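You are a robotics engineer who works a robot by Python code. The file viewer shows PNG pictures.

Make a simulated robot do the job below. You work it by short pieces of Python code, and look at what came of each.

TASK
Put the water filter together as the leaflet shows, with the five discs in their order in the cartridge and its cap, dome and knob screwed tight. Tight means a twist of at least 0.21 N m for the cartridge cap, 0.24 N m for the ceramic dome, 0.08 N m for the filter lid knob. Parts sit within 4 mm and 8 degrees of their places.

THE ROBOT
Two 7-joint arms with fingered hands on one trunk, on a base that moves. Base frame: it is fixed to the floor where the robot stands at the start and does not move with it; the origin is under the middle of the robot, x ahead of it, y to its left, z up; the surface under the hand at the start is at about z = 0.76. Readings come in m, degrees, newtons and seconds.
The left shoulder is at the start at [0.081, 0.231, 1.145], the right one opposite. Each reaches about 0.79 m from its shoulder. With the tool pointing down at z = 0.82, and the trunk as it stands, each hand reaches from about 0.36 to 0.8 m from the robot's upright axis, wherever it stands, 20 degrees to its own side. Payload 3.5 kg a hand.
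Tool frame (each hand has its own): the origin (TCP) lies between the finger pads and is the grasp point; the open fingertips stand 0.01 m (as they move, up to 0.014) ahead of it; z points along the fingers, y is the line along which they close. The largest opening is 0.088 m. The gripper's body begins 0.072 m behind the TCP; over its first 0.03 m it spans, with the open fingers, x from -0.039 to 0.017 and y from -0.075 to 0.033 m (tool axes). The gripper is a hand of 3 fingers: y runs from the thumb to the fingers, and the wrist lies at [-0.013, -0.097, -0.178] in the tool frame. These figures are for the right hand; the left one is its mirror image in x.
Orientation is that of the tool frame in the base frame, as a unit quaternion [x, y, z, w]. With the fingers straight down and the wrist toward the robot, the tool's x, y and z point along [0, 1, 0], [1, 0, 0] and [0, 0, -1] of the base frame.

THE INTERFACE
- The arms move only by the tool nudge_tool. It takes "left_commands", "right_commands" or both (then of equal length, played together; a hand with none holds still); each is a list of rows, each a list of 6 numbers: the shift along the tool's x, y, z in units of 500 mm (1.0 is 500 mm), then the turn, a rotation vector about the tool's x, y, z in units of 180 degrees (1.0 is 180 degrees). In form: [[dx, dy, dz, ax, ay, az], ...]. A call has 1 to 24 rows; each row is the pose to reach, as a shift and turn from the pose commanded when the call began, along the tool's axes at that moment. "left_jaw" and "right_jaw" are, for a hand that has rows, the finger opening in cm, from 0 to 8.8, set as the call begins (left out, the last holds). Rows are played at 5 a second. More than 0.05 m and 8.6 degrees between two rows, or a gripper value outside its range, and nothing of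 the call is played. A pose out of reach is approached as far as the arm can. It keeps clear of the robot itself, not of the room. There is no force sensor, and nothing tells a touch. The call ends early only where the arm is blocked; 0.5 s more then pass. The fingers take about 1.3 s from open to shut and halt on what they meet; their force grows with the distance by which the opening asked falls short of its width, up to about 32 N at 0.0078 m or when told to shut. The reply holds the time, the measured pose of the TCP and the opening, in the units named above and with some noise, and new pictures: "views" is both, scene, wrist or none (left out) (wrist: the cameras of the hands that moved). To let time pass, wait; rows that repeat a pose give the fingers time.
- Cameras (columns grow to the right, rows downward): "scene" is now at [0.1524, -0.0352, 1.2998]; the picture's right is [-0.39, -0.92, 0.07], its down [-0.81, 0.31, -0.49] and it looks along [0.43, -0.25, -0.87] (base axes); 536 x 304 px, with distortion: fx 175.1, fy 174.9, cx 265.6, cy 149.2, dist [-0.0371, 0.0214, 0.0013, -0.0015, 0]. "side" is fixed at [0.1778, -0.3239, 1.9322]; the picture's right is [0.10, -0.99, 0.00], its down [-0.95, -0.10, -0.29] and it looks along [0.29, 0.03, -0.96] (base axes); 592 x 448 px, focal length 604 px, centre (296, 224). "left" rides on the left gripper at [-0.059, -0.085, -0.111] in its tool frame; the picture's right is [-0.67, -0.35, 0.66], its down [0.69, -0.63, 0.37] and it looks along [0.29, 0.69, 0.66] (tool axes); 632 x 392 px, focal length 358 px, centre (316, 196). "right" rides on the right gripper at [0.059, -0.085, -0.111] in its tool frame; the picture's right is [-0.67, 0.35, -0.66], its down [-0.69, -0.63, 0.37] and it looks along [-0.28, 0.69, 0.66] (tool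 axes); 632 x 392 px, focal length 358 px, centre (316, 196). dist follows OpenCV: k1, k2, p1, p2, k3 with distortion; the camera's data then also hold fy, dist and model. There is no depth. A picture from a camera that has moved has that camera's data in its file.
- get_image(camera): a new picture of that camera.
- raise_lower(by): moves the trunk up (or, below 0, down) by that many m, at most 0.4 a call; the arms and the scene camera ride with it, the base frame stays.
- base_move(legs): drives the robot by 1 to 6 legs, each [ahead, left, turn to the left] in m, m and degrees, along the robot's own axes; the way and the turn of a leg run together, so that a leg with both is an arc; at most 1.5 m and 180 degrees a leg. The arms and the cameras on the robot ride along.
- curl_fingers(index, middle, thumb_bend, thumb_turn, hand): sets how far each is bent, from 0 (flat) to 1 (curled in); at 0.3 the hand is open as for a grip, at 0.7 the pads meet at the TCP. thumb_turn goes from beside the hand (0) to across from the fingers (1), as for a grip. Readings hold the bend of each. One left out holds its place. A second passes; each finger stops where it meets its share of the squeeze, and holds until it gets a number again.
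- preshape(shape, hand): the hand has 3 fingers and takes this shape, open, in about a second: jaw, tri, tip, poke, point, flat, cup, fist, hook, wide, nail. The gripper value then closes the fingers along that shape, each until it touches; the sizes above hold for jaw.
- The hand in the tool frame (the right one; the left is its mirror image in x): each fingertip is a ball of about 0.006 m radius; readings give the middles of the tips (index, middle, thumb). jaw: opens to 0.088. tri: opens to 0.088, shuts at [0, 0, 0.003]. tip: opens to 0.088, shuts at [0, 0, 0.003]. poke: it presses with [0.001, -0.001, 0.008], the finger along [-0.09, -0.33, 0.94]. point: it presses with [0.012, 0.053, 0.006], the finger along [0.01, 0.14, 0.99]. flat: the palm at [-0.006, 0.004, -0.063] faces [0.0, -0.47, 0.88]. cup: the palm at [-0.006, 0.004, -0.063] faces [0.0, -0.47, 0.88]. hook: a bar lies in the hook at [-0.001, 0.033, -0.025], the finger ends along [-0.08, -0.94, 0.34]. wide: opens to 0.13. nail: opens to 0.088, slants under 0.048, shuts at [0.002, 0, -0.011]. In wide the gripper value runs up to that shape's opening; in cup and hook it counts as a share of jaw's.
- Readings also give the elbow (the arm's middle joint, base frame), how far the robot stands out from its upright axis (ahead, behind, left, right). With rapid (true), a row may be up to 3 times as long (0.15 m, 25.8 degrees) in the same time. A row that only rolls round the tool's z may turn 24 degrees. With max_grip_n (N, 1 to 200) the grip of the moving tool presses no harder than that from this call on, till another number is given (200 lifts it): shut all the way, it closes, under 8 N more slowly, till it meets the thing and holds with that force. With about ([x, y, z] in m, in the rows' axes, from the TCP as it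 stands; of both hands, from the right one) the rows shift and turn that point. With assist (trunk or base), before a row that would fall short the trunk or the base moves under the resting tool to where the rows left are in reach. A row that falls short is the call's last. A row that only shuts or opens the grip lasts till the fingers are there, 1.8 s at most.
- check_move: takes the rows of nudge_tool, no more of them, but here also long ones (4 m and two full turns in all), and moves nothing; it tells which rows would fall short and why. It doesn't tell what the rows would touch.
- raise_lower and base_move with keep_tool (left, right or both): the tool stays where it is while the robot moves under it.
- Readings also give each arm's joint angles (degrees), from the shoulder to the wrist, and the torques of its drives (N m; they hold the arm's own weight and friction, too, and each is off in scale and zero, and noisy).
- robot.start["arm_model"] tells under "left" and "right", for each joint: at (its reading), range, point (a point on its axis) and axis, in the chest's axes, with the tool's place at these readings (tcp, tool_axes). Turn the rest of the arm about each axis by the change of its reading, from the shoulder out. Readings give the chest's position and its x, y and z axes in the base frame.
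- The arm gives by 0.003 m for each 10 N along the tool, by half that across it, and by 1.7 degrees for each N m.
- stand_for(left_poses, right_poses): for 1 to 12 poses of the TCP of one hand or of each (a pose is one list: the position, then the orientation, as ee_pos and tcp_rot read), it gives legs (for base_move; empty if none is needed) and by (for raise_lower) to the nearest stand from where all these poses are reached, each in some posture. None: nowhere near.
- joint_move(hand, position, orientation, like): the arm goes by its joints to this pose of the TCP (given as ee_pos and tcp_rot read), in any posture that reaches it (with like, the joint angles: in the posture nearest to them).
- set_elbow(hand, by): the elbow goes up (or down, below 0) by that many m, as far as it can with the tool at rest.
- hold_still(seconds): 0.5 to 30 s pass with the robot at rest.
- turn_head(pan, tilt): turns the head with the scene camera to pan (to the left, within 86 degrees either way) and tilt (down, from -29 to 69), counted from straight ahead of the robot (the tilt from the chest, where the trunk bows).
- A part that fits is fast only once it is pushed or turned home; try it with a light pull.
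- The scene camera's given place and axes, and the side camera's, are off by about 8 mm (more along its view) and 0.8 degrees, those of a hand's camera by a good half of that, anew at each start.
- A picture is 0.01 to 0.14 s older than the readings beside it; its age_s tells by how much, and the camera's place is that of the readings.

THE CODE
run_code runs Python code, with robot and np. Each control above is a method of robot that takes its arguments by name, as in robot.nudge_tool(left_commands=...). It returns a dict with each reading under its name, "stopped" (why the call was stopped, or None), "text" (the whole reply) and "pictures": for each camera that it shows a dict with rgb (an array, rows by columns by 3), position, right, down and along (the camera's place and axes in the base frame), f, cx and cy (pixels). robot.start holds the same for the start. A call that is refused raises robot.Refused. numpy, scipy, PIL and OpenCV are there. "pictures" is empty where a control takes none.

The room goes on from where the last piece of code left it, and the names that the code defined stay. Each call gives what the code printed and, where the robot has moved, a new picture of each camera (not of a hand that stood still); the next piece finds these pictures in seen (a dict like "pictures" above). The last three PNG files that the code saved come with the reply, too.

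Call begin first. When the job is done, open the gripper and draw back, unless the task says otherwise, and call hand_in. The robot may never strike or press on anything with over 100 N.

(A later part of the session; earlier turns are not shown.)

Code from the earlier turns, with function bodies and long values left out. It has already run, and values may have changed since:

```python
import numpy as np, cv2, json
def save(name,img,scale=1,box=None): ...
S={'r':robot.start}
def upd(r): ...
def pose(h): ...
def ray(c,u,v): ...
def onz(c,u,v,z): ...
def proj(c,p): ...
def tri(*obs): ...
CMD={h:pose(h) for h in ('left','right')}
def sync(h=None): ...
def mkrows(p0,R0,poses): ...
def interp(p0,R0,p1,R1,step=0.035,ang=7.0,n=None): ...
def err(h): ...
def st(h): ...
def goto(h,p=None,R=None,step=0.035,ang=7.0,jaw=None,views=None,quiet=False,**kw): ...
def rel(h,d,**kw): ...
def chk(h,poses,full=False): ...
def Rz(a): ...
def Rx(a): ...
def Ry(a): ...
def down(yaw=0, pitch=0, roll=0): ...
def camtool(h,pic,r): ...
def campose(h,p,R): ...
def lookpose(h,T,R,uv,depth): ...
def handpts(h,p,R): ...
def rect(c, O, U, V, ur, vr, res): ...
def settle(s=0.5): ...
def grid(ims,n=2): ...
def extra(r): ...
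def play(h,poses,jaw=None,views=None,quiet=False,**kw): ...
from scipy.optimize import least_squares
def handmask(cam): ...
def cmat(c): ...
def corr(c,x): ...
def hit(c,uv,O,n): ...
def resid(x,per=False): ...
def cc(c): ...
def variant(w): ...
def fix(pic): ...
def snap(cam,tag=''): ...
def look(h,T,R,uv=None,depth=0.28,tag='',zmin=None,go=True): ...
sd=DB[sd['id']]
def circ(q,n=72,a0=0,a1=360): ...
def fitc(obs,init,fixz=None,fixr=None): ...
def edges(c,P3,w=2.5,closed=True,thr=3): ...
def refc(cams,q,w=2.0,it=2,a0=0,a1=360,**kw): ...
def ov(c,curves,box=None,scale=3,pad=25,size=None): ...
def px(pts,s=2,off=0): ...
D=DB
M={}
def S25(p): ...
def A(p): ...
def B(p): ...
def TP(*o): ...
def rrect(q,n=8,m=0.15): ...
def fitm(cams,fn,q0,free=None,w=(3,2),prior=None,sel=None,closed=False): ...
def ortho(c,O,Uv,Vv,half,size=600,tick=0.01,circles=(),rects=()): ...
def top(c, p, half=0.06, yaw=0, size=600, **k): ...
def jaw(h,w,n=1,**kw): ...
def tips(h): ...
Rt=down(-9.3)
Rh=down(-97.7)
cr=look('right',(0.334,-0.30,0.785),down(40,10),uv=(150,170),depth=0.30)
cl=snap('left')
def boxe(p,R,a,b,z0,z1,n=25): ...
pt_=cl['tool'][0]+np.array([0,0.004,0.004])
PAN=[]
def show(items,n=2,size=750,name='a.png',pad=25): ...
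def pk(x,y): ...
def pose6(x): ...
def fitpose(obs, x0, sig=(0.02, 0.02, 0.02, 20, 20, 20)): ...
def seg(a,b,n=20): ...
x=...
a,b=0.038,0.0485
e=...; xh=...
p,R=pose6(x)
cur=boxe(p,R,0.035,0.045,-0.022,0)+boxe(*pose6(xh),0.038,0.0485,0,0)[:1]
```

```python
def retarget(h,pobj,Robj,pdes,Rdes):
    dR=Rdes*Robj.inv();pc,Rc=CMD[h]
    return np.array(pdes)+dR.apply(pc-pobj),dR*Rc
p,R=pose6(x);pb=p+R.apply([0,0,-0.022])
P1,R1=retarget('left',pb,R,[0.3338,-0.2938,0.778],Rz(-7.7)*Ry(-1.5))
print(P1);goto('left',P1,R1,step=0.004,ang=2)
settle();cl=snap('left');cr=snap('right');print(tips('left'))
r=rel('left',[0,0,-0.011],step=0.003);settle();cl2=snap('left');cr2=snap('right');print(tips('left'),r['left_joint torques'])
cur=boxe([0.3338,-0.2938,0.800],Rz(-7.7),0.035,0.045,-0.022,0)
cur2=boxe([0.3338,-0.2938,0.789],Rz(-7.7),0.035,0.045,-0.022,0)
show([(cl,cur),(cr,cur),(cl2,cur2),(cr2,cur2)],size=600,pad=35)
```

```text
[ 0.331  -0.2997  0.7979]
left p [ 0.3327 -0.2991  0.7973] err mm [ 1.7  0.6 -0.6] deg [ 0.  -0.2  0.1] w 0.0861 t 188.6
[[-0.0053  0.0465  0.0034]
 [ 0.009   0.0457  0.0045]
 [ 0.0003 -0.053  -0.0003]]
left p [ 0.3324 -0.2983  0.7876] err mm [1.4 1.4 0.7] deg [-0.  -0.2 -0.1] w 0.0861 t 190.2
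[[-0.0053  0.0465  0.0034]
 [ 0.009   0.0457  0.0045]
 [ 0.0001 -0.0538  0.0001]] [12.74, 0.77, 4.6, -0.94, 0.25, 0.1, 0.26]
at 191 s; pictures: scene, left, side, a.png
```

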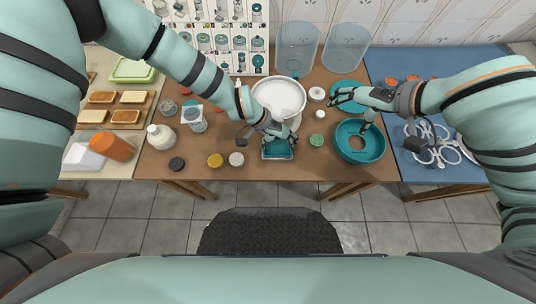

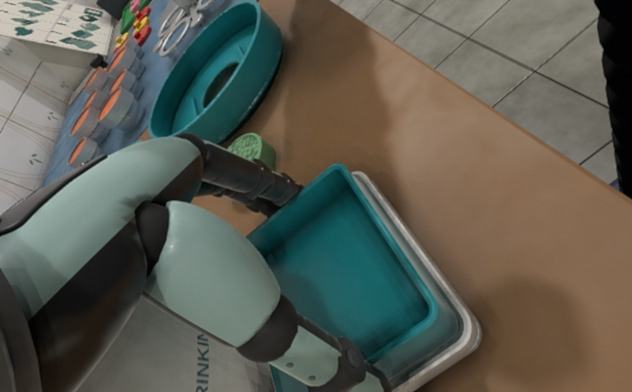

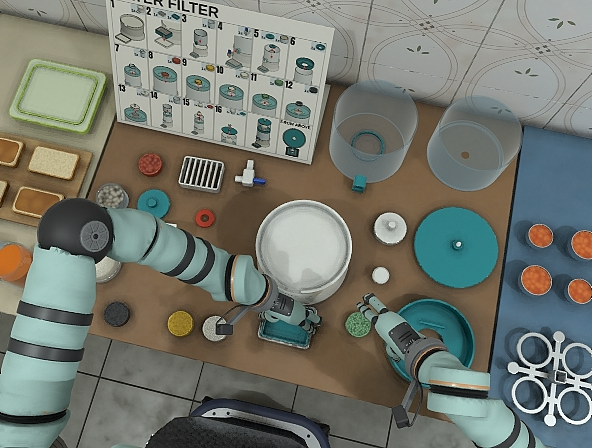

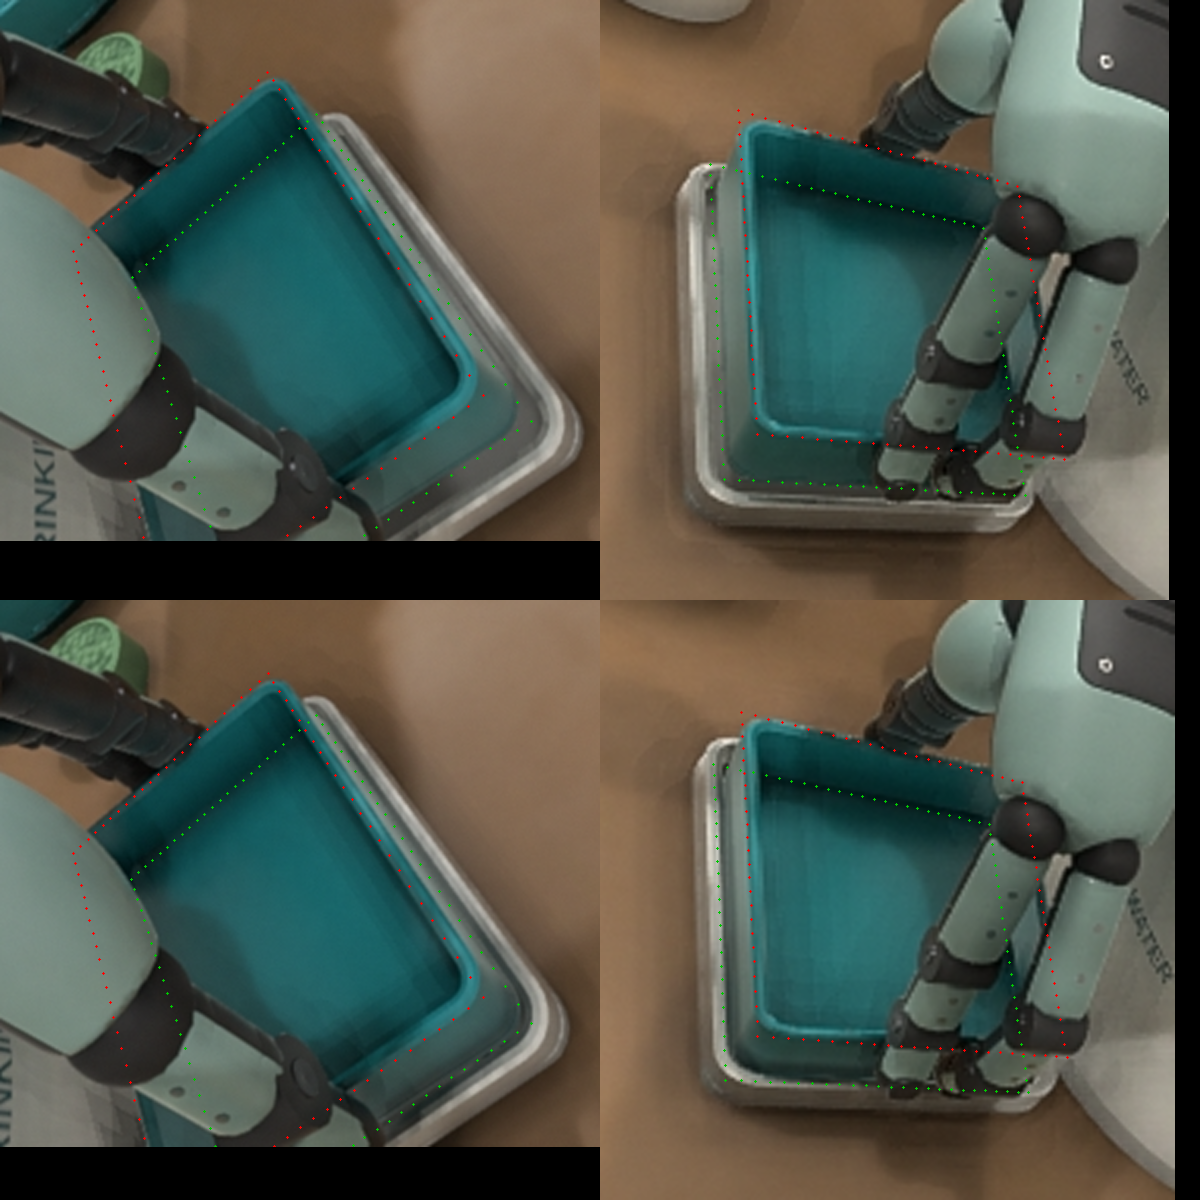

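```python
r=rel('left',[0,0,-0.005],step=0.002);settle();print(tips('left'),S['r']['left_joint torques'])
jaw('left',10.8,n=2);print(tips('left'))
rel('left',[-0.005,0,0.04],step=0.012)
goto('left',[0.32,-0.26,0.90],down(-80))
settle();cl=snap('left');cr=snap('right')
save('a.png',grid([top(c,[0.3338,-0.2938,0.785],0.065,-7.7,rects=[(0.045,0.035)]) for c in (cl,cr)]))
```

```text
left p [ 0.3325 -0.2977  0.785 ] err mm [1.5 2.  3.1] deg [-0.  -0.3  0.2] w 0.0861 t 191.5
[[-0.0053  0.0465  0.0034]
 [ 0.009   0.0457  0.0045]
 [ 0.0001 -0.0538  0.0001]] [10.54, 0.07, 3.7, 0.03, 0.17, 0.37, 0.2]
[[-0.0053  0.0591 -0.004 ]
 [ 0.0101  0.0591 -0.002 ]
 [-0.0003 -0.0595 -0.0041]]
left p [ 0.3276 -0.2981  0.8214] err mm [ 1.6  1.6 -0.5] deg [-0.  -0.3  0.1] w 0.1088 t 194.8
left p [ 0.3212 -0.2585  0.9005] err mm [1.2 1.5 0.5] deg [ 0.  -0.1 -0. ] w 0.1088 t 195.9
at 196 s; pictures: scene, left, side, a.png
```

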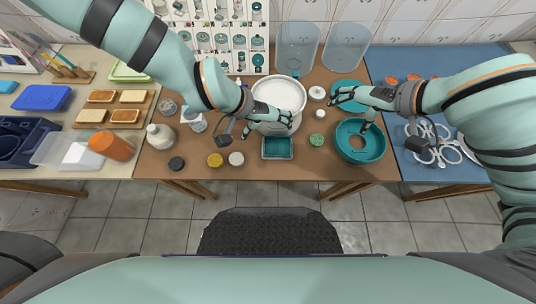

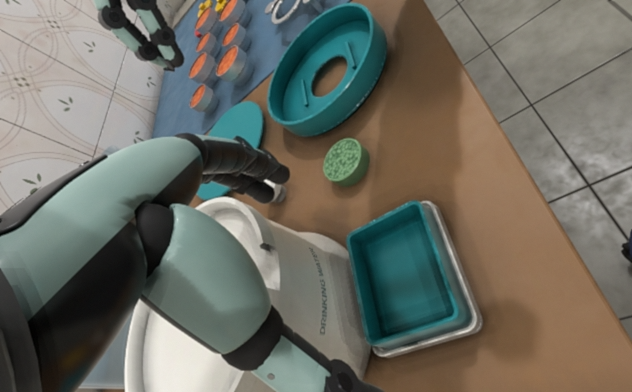

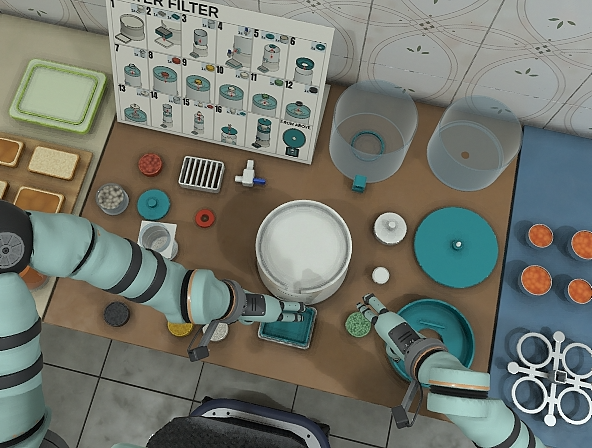

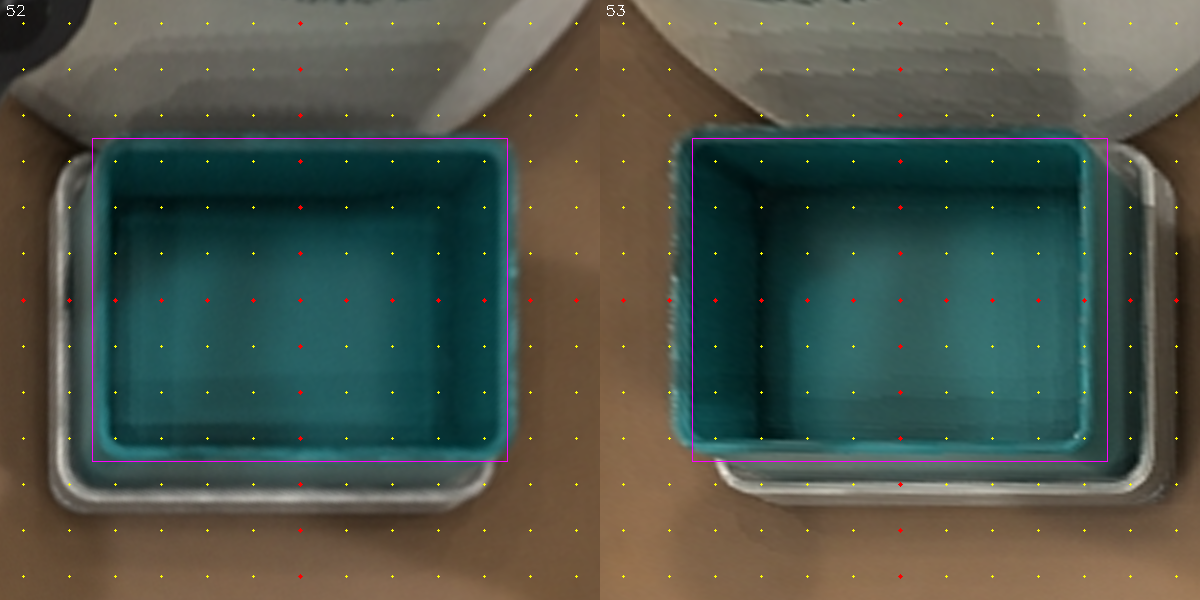

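```python
goto('right',[0.40,-0.52,1.05],down(10,0))
goto('left',[0.36,-0.2,0.96],down(-70))
g1=look('left',(0.615,-0.13,0.775),down(-60,-20),depth=0.25,zmin=0.91)
g2=look('left',(0.615,-0.13,0.775),down(-95,-10),depth=0.25,zmin=0.91)
g3=look('left',(0.615,-0.13,0.775),down(-20,0),depth=0.27,zmin=0.91)
save('a.png',grid([top(c,[0.618,-0.089,0.778],0.06,-5,rects=[(0.04,0.031)]) for c in (g1,g2,g3,D[32])]))
save('b.png',grid([top(c,[0.623,-0.186,0.775],0.04,0) for c in (g1,g2,g3,D[32])]))
```

```text
right p [ 0.3989 -0.5205  1.0481] err mm [-1.1 -0.5 -1.9] deg [-0.3  0.5 -0. ] w 0.0877 t 197.9
left p [ 0.3614 -0.1974  0.9617] err mm [1.4 2.6 1.7] deg [ 0.  -0.1  0. ] w 0.1088 t 199.0
raise [ 0.6556 -0.0751  0.9008]
left p [ 0.6573 -0.0724  0.9088] err mm [ 1.7  2.7 -1.2] deg [-0.2 -0.1  0.4] w 0.1088 t 201.8
id 54
raise [ 0.6816 -0.087   0.8942]
NOTE ['left hand out of reach, approached as far as the arm can: row 2 (row 2: the arm is stretched; short by 0.008 m and 7.0 degrees)']
STOPPED None
left p [ 0.6586 -0.0767  0.9094] err mm [0. 0. 0.] deg [0. 0. 0.] w 0.1088 t 203.1
id 55
raise [ 0.5606 -0.0433  0.9015]
left p [ 0.5573 -0.0441  0.9109] err mm [-3.3 -0.8  0.9] deg [ 0.1 -0.2 -0.1] w 0.1088 t 207.1
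id 56
at 208 s; pictures: scene, right, left, side, a.png, b.png
```

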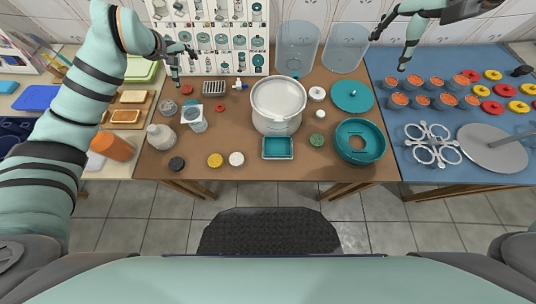

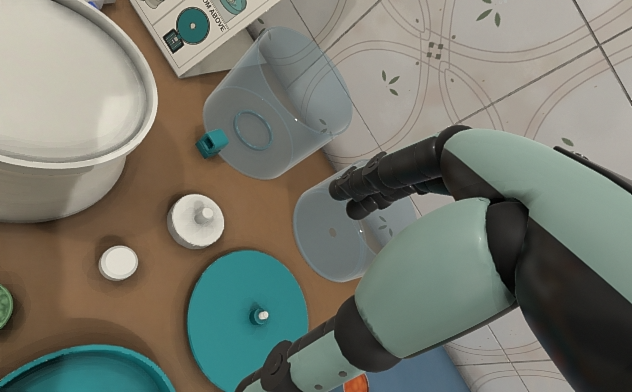

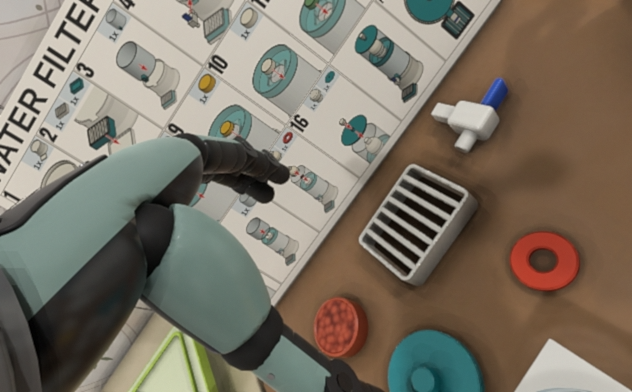

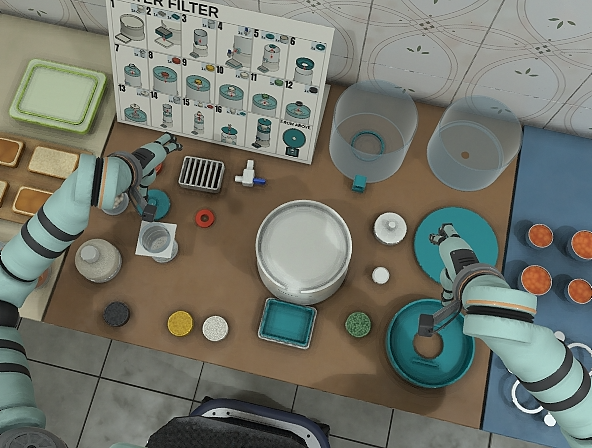

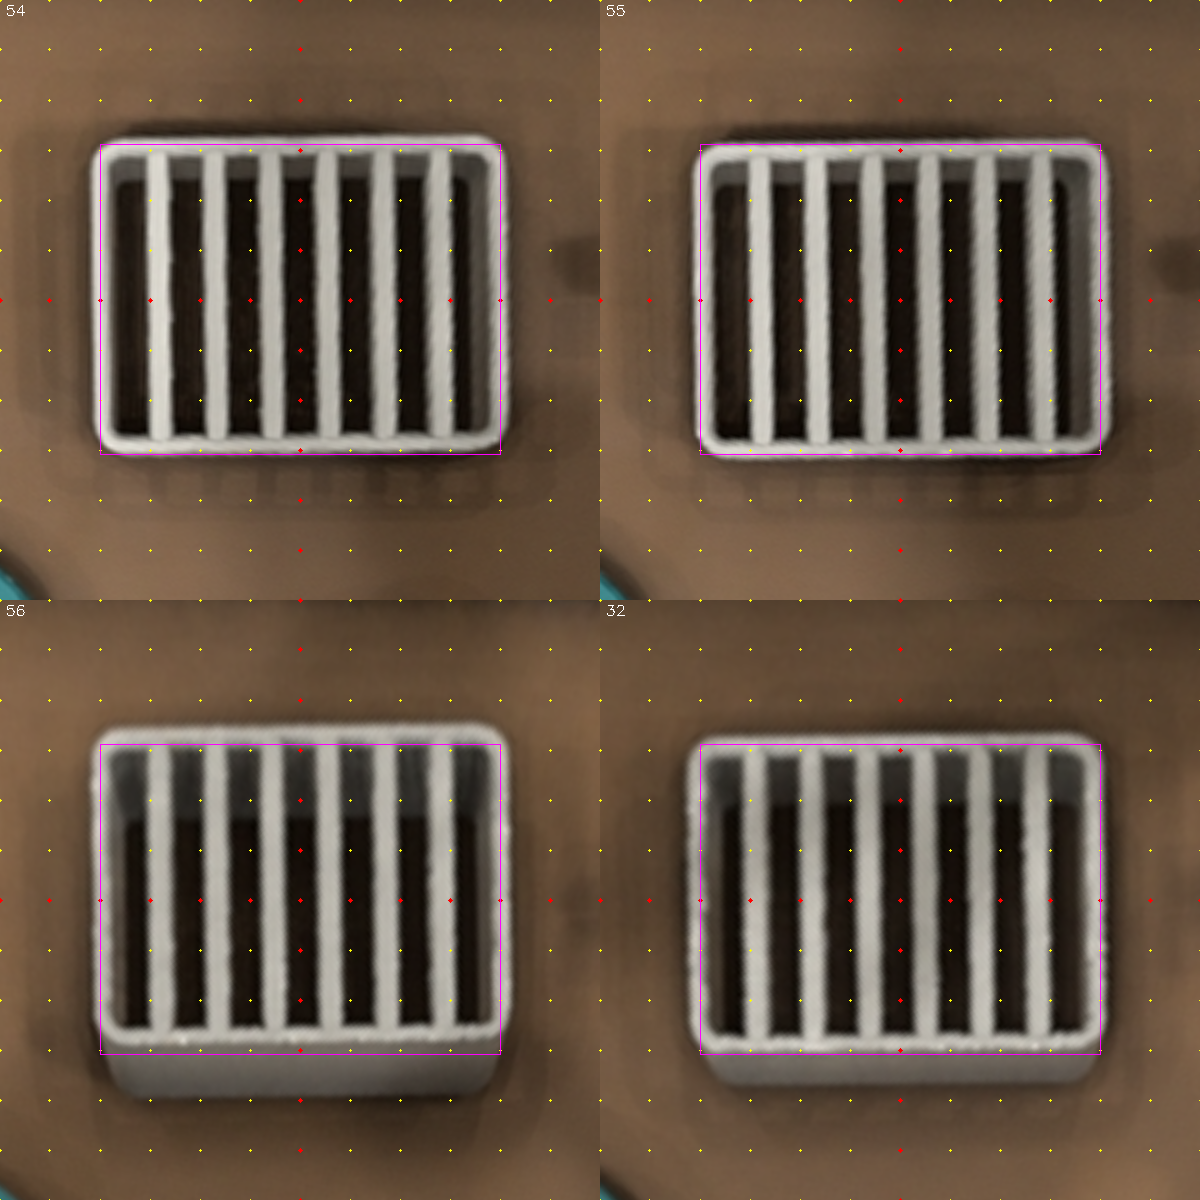

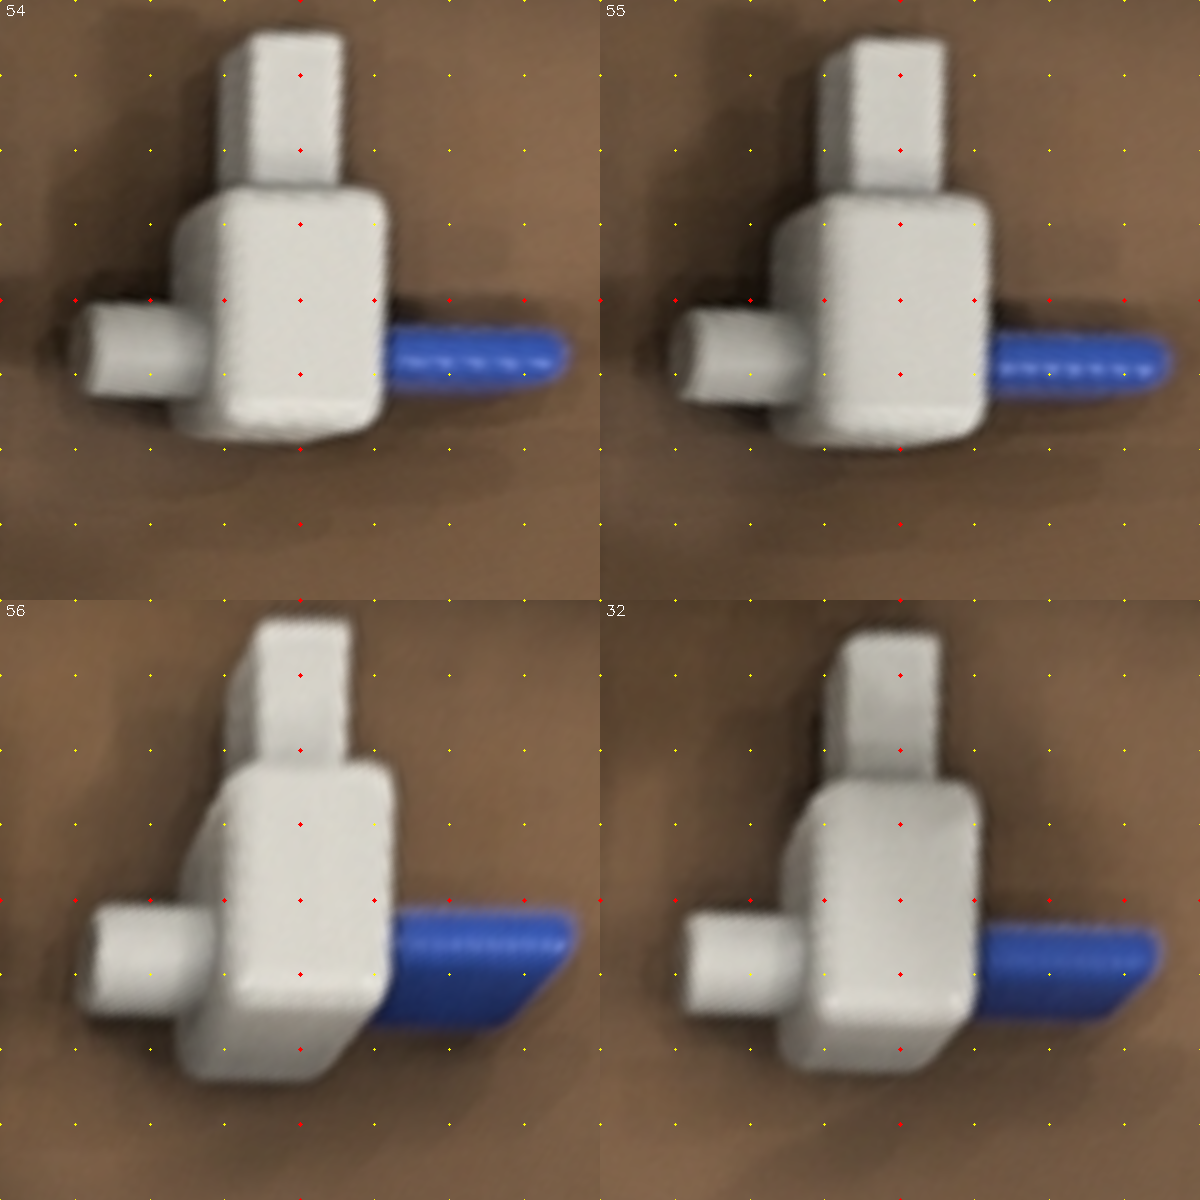

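```python
Rg=down(-94.6);pg=np.array([0.6175,-0.0888,0.7795])
chk('left',[(pg+[0,0,0.08],Rg),(pg,Rg)])
print(robot.stand_for(left_poses=[list(pg)+list(Rg.as_quat()),list(pg+[0,0,0.08])+list(Rg.as_quat()),[0.334,-0.294,0.79]+list(Rh.as_quat())])['text'])
print(S['r']['chest position'],S['r']['chest axes'],S['r']['trunk travel left (down, up)'])
```

```text
left hand would fall short: row 2 (row 2: the arm is stretched; short by 0.008 m and 0.0 degrees; the last pose is in reach with the trunk moved by -0.1 m; with assist the robot looks for a place from which the rows are in reach)
left fingertips at the last pose, as now bent (base frame): [[0.606, -0.147, 0.785], [0.62, -0.149, 0.783], [0.62, -0.028, 0.785]]
legs: [[0.075, 0.0, 0.0]]
by: -0.1
[-0.0225, -0.2212, 1.117] [[0.9763, -0.1186, -0.1811], [0.1206, 0.9927, 0.0002], [0.1798, -0.022, 0.9835]] [-0.195, 0.259]
at 208 s; pictures: scene, side
```

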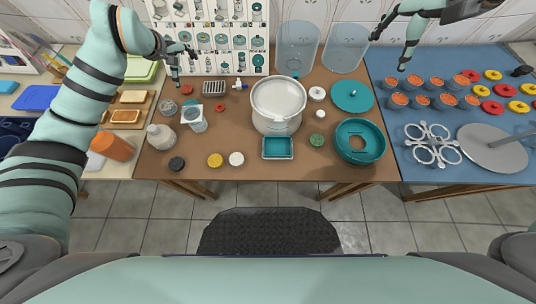

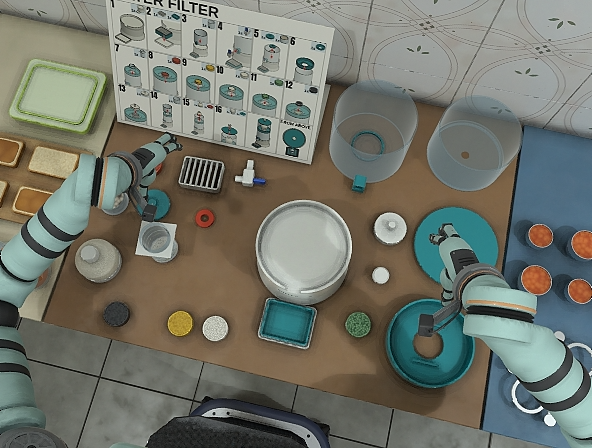

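```python
def trunk(by,keep='both'):
    kw={'keep_tool':keep} if keep else {}
    r=upd(robot.raise_lower(by=by,**kw));print(extra(r),r['stopped'],r['chest position'],r['trunk travel left (down, up)'],r['stands out'])
    settle()
    for h in CMD:
        if np.linalg.norm(pose(h)[0]-CMD[h][0])>0.006 or (pose(h)[1]*CMD[h][1].inv()).magnitude()>0.02: sync(h)
trunk(-0.09)
st('left');st('right')
r=chk('left',[(pg+[0,0,0.12],Rg),(pg,Rg),(pg+[0,0,0.14],Rg),([0.33,-0.2,0.92],Rh),([0.334,-0.294,0.79],Rh)])
```

```text
[] None [0.02, -0.2274, 1.0154] [-0.105, 0.349] [0.654, 0.248, 0.529, 0.565]
left p [ 0.5568 -0.0439  0.9107] err mm [-3.8 -0.6  0.7] deg [ 0.2 -0.3 -0.1] w 0.1088 t 210.2
right p [ 0.3995 -0.5187  1.0507] err mm [-0.5  1.3  0.7] deg [-0.2  0.1 -0. ] w 0.0877 t 210.2
every row is in reach
left fingertips at the last pose, as now bent (base frame): [[0.319, -0.353, 0.794], [0.333, -0.356, 0.792], [0.339, -0.235, 0.794]]
at 210 s; pictures: scene, side
```

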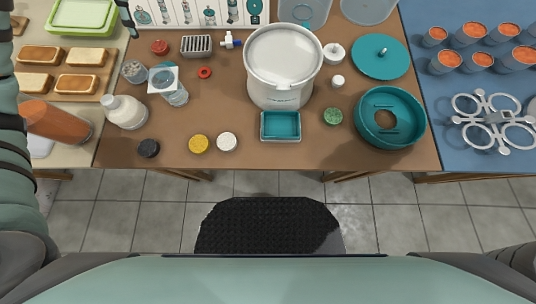

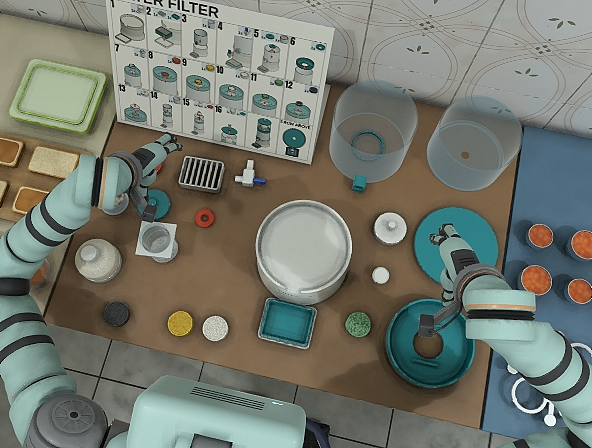

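```python
def fine(h,p,R=None,n=2,tol=0.0007):
    # closed-loop touch-up on the averaged readings
    p=np.array(p,float)
    for i in range(n):
        settle();c=snap(h);e=p-c['tool'][0]
        if np.linalg.norm(e)<tol*2: break
        goto(h,CMD[h][0]+e*0.8,R,step=0.005,quiet=True)
    settle();c=snap(h);print('fine',h,c['tool'][0],((c['tool'][0]-p)*1000).round(1));return c
goto('left',[0.58,-0.07,0.92],Rg,jaw=10)
goto('left',pg+[0,0,0.10],Rg)
goto('left',pg+[0,0,0.03],Rg,step=0.02)
c=fine('left',pg+[0,0,0.03]);print(tips('left'))
save('a.png',top(c,[0.6175,-0.0888,0.782],0.075,-4.6,size=750,rects=[(0.0405,0.031)]))
```

```text
left p [ 0.5765 -0.0692  0.9214] err mm [-3.5  0.8  1.4] deg [0.1 0.2 0.1] w 0.0984 t 213.2
left p [ 0.612  -0.0908  0.8789] err mm [-5.5 -2.  -0.6] deg [0.  0.3 0.2] w 0.0984 t 214.1
left p [ 0.6134 -0.0897  0.8077] err mm [-4.1 -0.9 -1.8] deg [0.  0.2 0.2] w 0.0984 t 215.2
fine left [ 0.6173 -0.0887  0.8095] [-0.2  0.1 -0. ]
[[-0.005   0.0564 -0.0014]
 [ 0.009   0.0563 -0.0003]
 [ 0.0004 -0.056  -0.0016]]
at 217 s; pictures: scene, left, side, a.png
```

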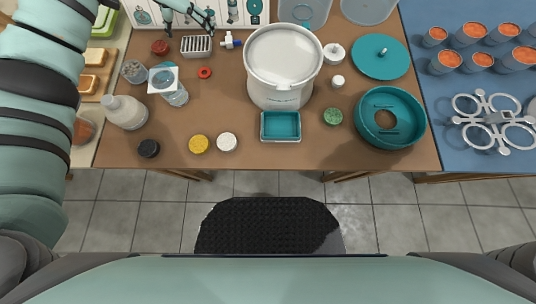

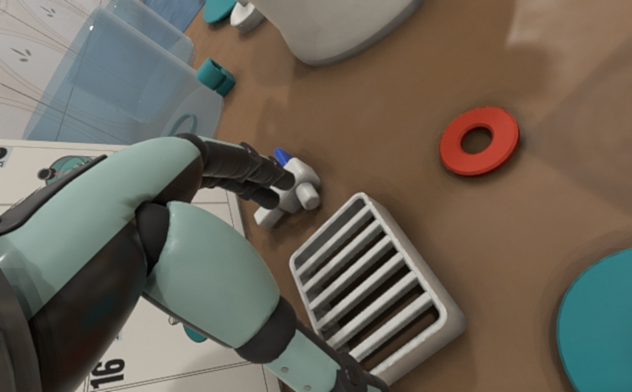

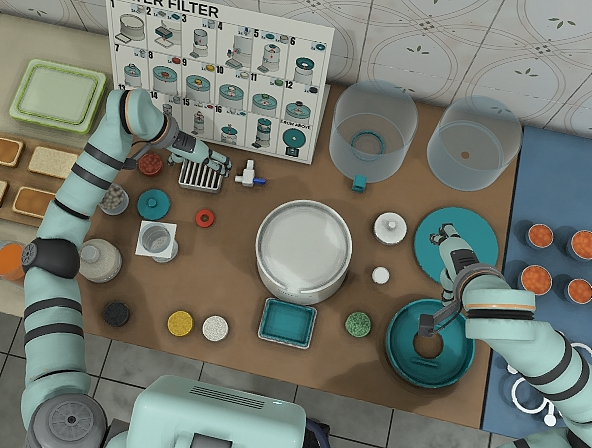

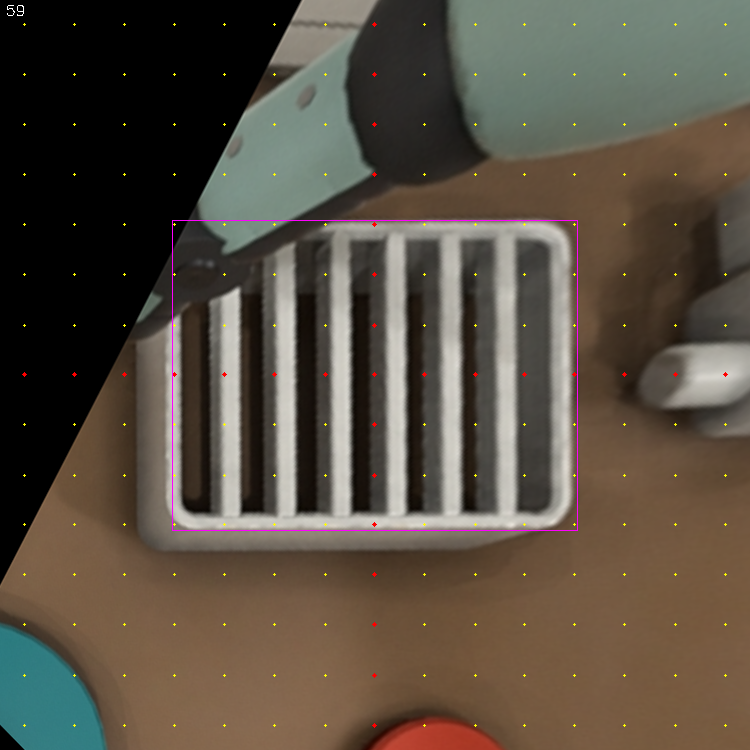

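```python
rel('left',[-0.0005,0.001,-0.029],step=0.008)
settle();print(snap('left')['tool'][0])
r=jaw('left',0,max_grip_n=12);settle();print(S['r']['left_grip_width'],tips('left'))
c0=snap('left')
rel('left',[0,0,0.04],step=0.008)
settle();c=snap('left');print(tips('left'),c['tool'][0])
save('a.png',grid([top(k,k['tool'][0]+[0,0,0.001],0.06,-4.6,size=600,rects=[(0.0405,0.031)]) for k in (c0,c)]))
```

```text
left p [ 0.6173 -0.0884  0.7806] err mm [-3.1 -1.6 -0.5] deg [0.  0.2 0.2] w 0.0984 t 218.5
[ 0.6177 -0.0879  0.7807]
0.0774 [[-0.0052  0.045   0.0034]
 [ 0.0092  0.0456  0.0029]
 [-0.0001 -0.0449  0.0034]]
left p [ 0.6174 -0.0886  0.8208] err mm [-3.  -1.8 -0.3] deg [0.  0.2 0.2] w 0.0774 t 222.2
[[-0.0052  0.045   0.0034]
 [ 0.0092  0.0456  0.0029]
 [-0.0001 -0.0449  0.0034]] [ 0.6175 -0.0878  0.8203]
at 223 s; pictures: scene, left, side, a.png
```

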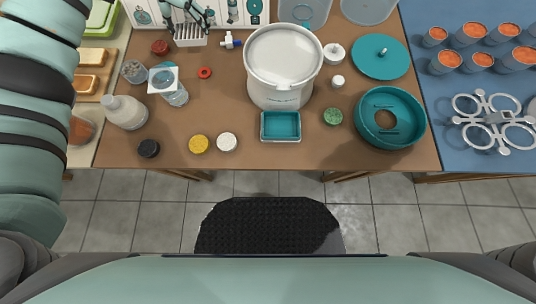

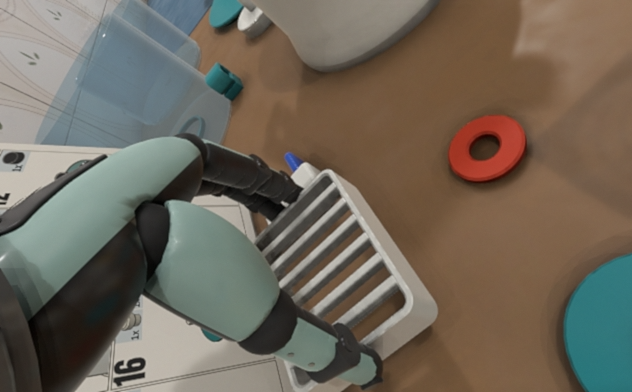

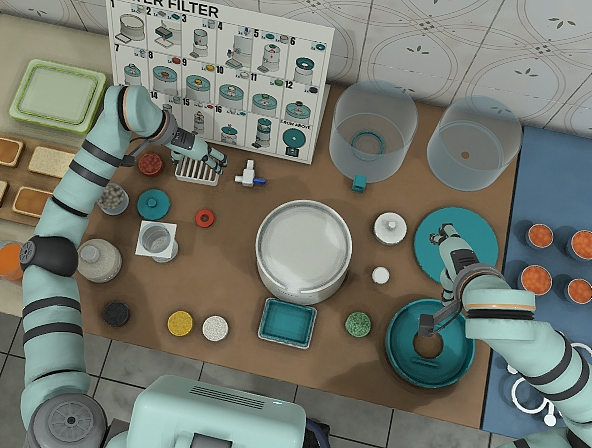

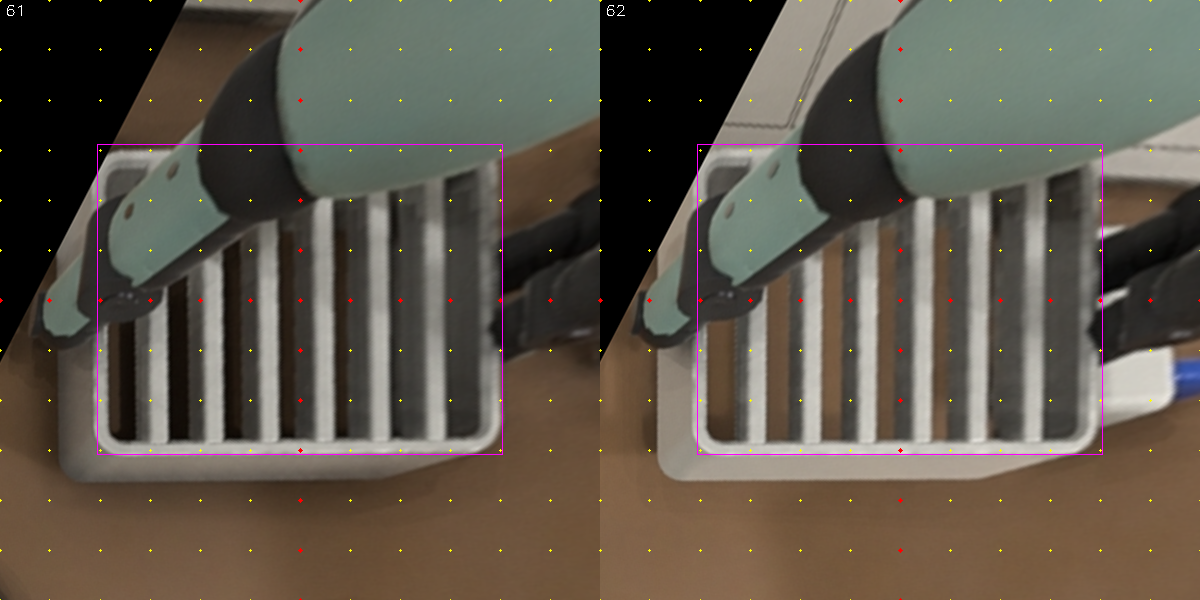

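```python
goto('left',[0.61,-0.088,0.90],step=0.02)
goto('left',[0.34,-0.15,0.90],Rh,step=0.025);print(S['r']['left_elbow'])
goto('left',[0.325,-0.29,0.86],Rh,step=0.025)
goto('left',[0.334,-0.294,0.82],Rh,step=0.012)
c=fine('left',[0.334,-0.2943,0.818])
save('a.png',grid([top(c,c['tool'][0]+[0,0,0.001],0.06,-7.7,size=700,rects=[(0.0405,0.031)]),top(c,np.r_[c['tool'][0][:2],0.789],0.06,-7.7,size=700,rects=[(0.045,0.035),(0.042,0.032)])]))
```

```text
left p [ 0.6058 -0.0884  0.899 ] err mm [-4.2 -0.4 -1. ] deg [0.  0.2 0.2] w 0.0774 t 223.8
left p [ 0.336  -0.1509  0.8992] err mm [-4.  -0.9 -0.8] deg [ 0.1 -0.1  0.5] w 0.0779 t 226.6
[0.3322, 0.1535, 0.8823]
left p [ 0.323  -0.2889  0.8597] err mm [-2.   1.1 -0.3] deg [-0.   0.   0.4] w 0.0776 t 229.0
left p [ 0.3315 -0.2956  0.8192] err mm [-2.5 -1.6 -0.8] deg [-0.   0.   0.4] w 0.0776 t 230.2
fine left [ 0.3332 -0.2932  0.8181] [-0.8  1.1  0.1]
at 232 s; pictures: scene, left, side, a.png
```

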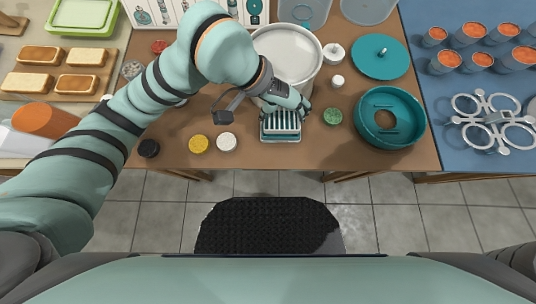

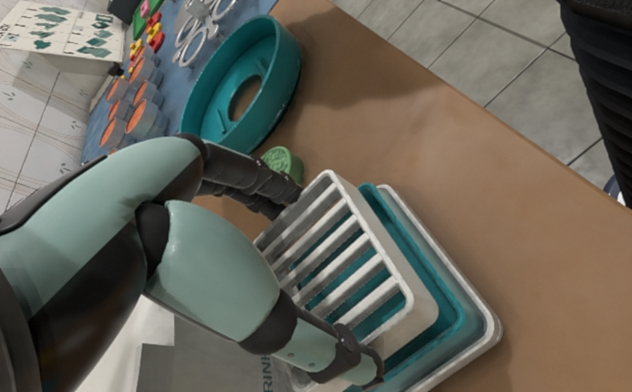

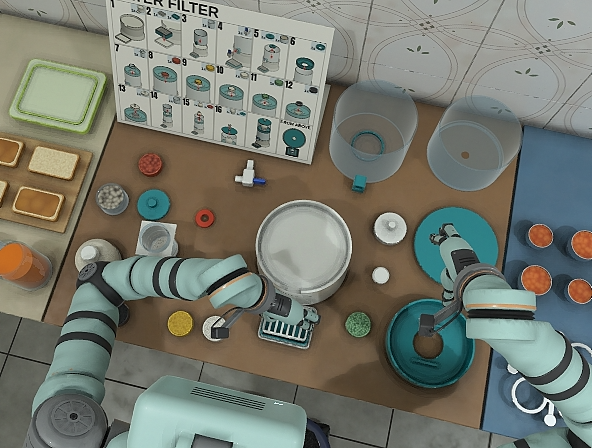

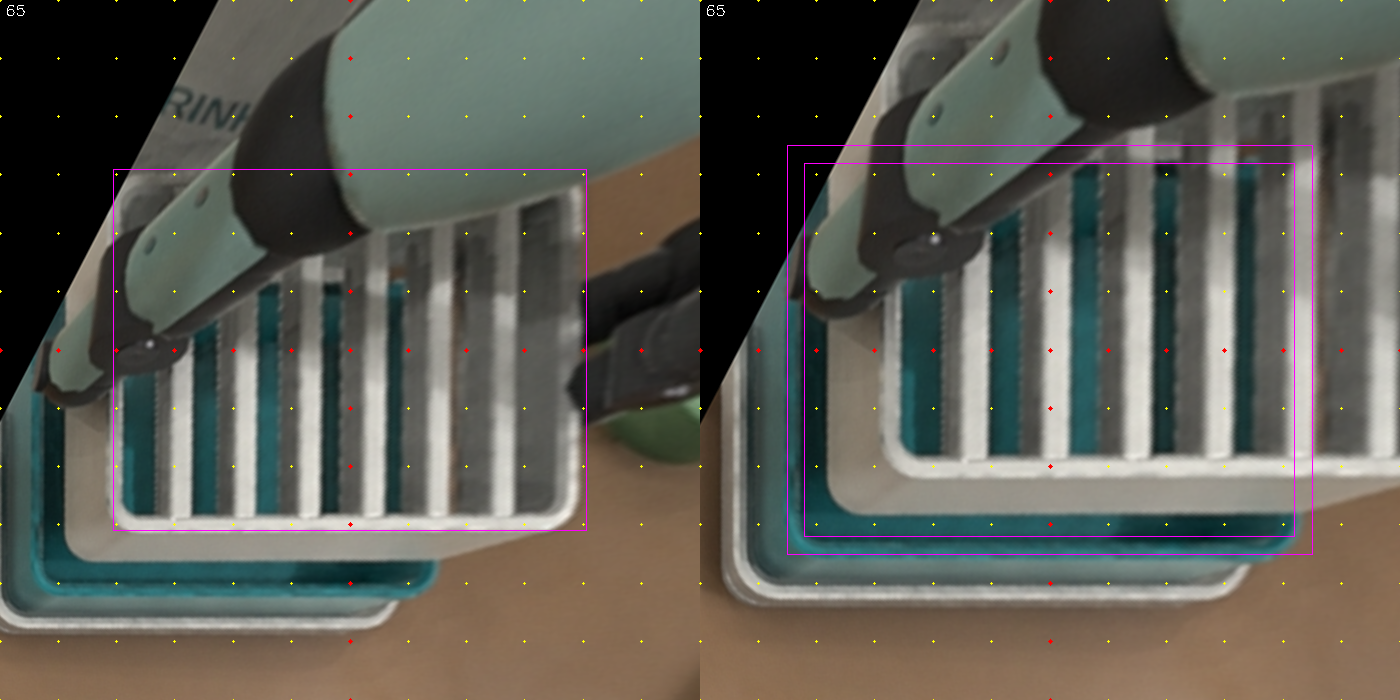

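```python
print(S['r']['left_elbow'],S['r']['left_joint angles'])
def elbow(h,by):
    r=upd(robot.set_elbow(hand=h,by=by));print(extra(r),r['stopped'],r[h+'_elbow'],r[h+'_joint angles']);return r
elbow('left',0.2)
def st(h):
    p,R=pose(h);e=err(h);r=S['r']
    print(h,'p',p,'err',e[0].round(1),e[1].round(1),'w',r[h+'_grip_width'],'elb',np.round(r[h+'_elbow'],2))
st('left')
s=snap('side')
save('a.png',np.hstack([sd['rgb'][150:350,0:200],s['rgb'][150:350,0:200]]),3)
```

```text
[0.3552, 0.0455, 0.8485] [66.9, 29.8, -39.3, 125.2, -143.9, 105.6, 145.4]
['left hand out of reach, approached as far as the arm can: row 1'] None [0.3972, 0.0872, 1.0186] [98.6, 50.6, -74.9, 126.4, -113.4, 58.1, 173.4]
left p [ 0.3323 -0.2937  0.8175] err [-3.7 -0.1 -1.3] [-0.  -0.1  0.5] w 0.0774 elb [0.4  0.09 1.02]
at 234 s; pictures: scene, side, a.png
```

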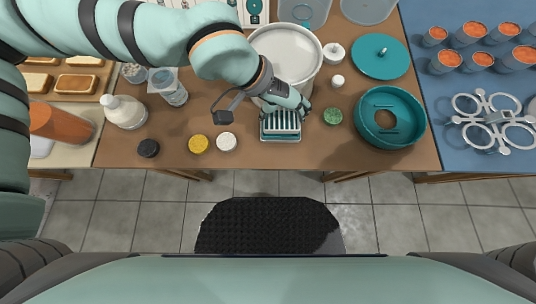

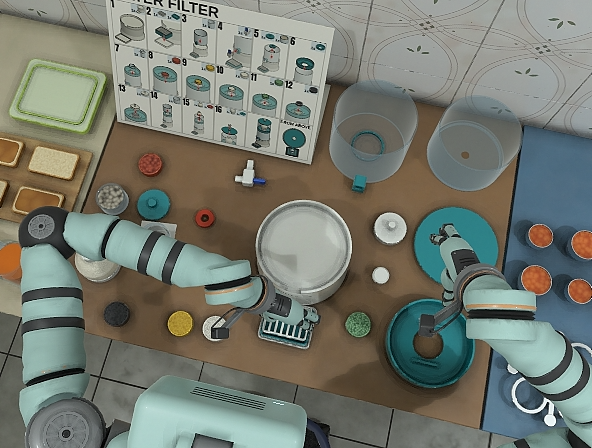

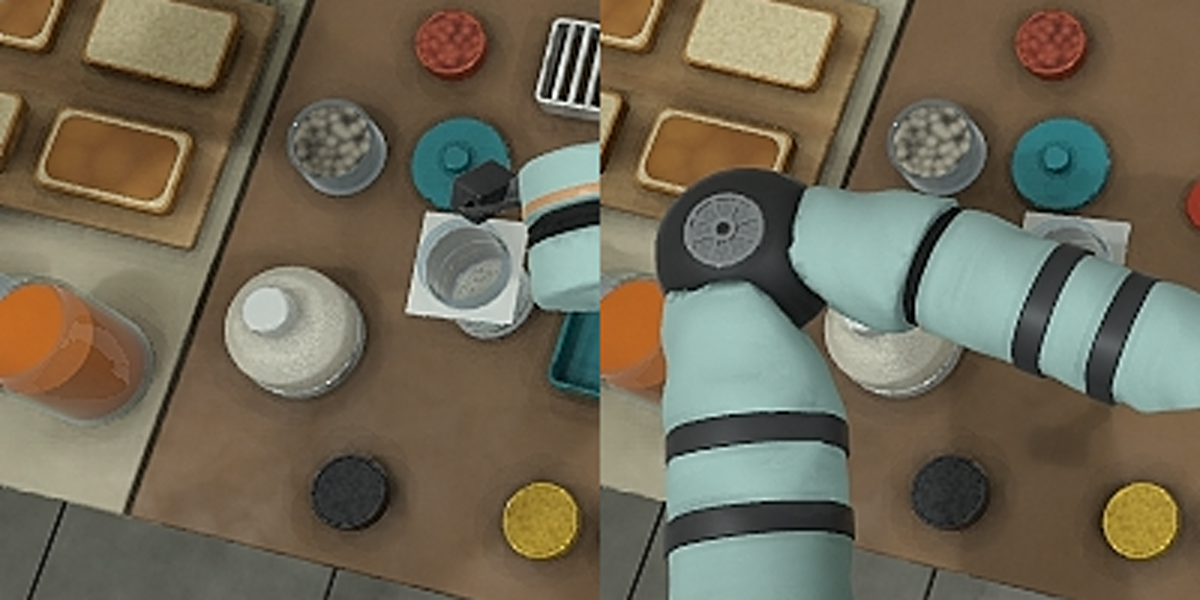

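```python
rel('left',[-0.0006,-0.0005,-0.004],step=0.002)
settle();c=snap('left');print(c['tool'][0])
rel('left',[0,0,-0.009],step=0.002)
settle();c2=snap('left');print(c2['tool'][0],S['r']['left_joint torques'],tips('left'))
show([(c,[],(230,140,520,392)),(c2,[],(230,140,520,392))],size=700)
```

```text
left p [ 0.333  -0.2945  0.8147] err [-2.4 -0.4 -0.1] [-0.1 -0.1  0.4] w 0.0774 elb [0.39 0.08 1.01]
[ 0.3329 -0.2943  0.8149]
left p [ 0.3339 -0.2959  0.805 ] err [-1.5 -1.8 -0.8] [-0.1 -0.1  0.4] w 0.0778 elb [0.4  0.08 1.01]
[ 0.3342 -0.2954  0.8054] [11.15, 0.98, 6.18, 0.02, 0.19, -0.41, 0.31] [[-0.0049  0.0439  0.0041]
 [ 0.0101  0.0439  0.004 ]
 [-0.0012 -0.0443  0.0026]]
at 237 s; pictures: scene, left, side, a.png
```

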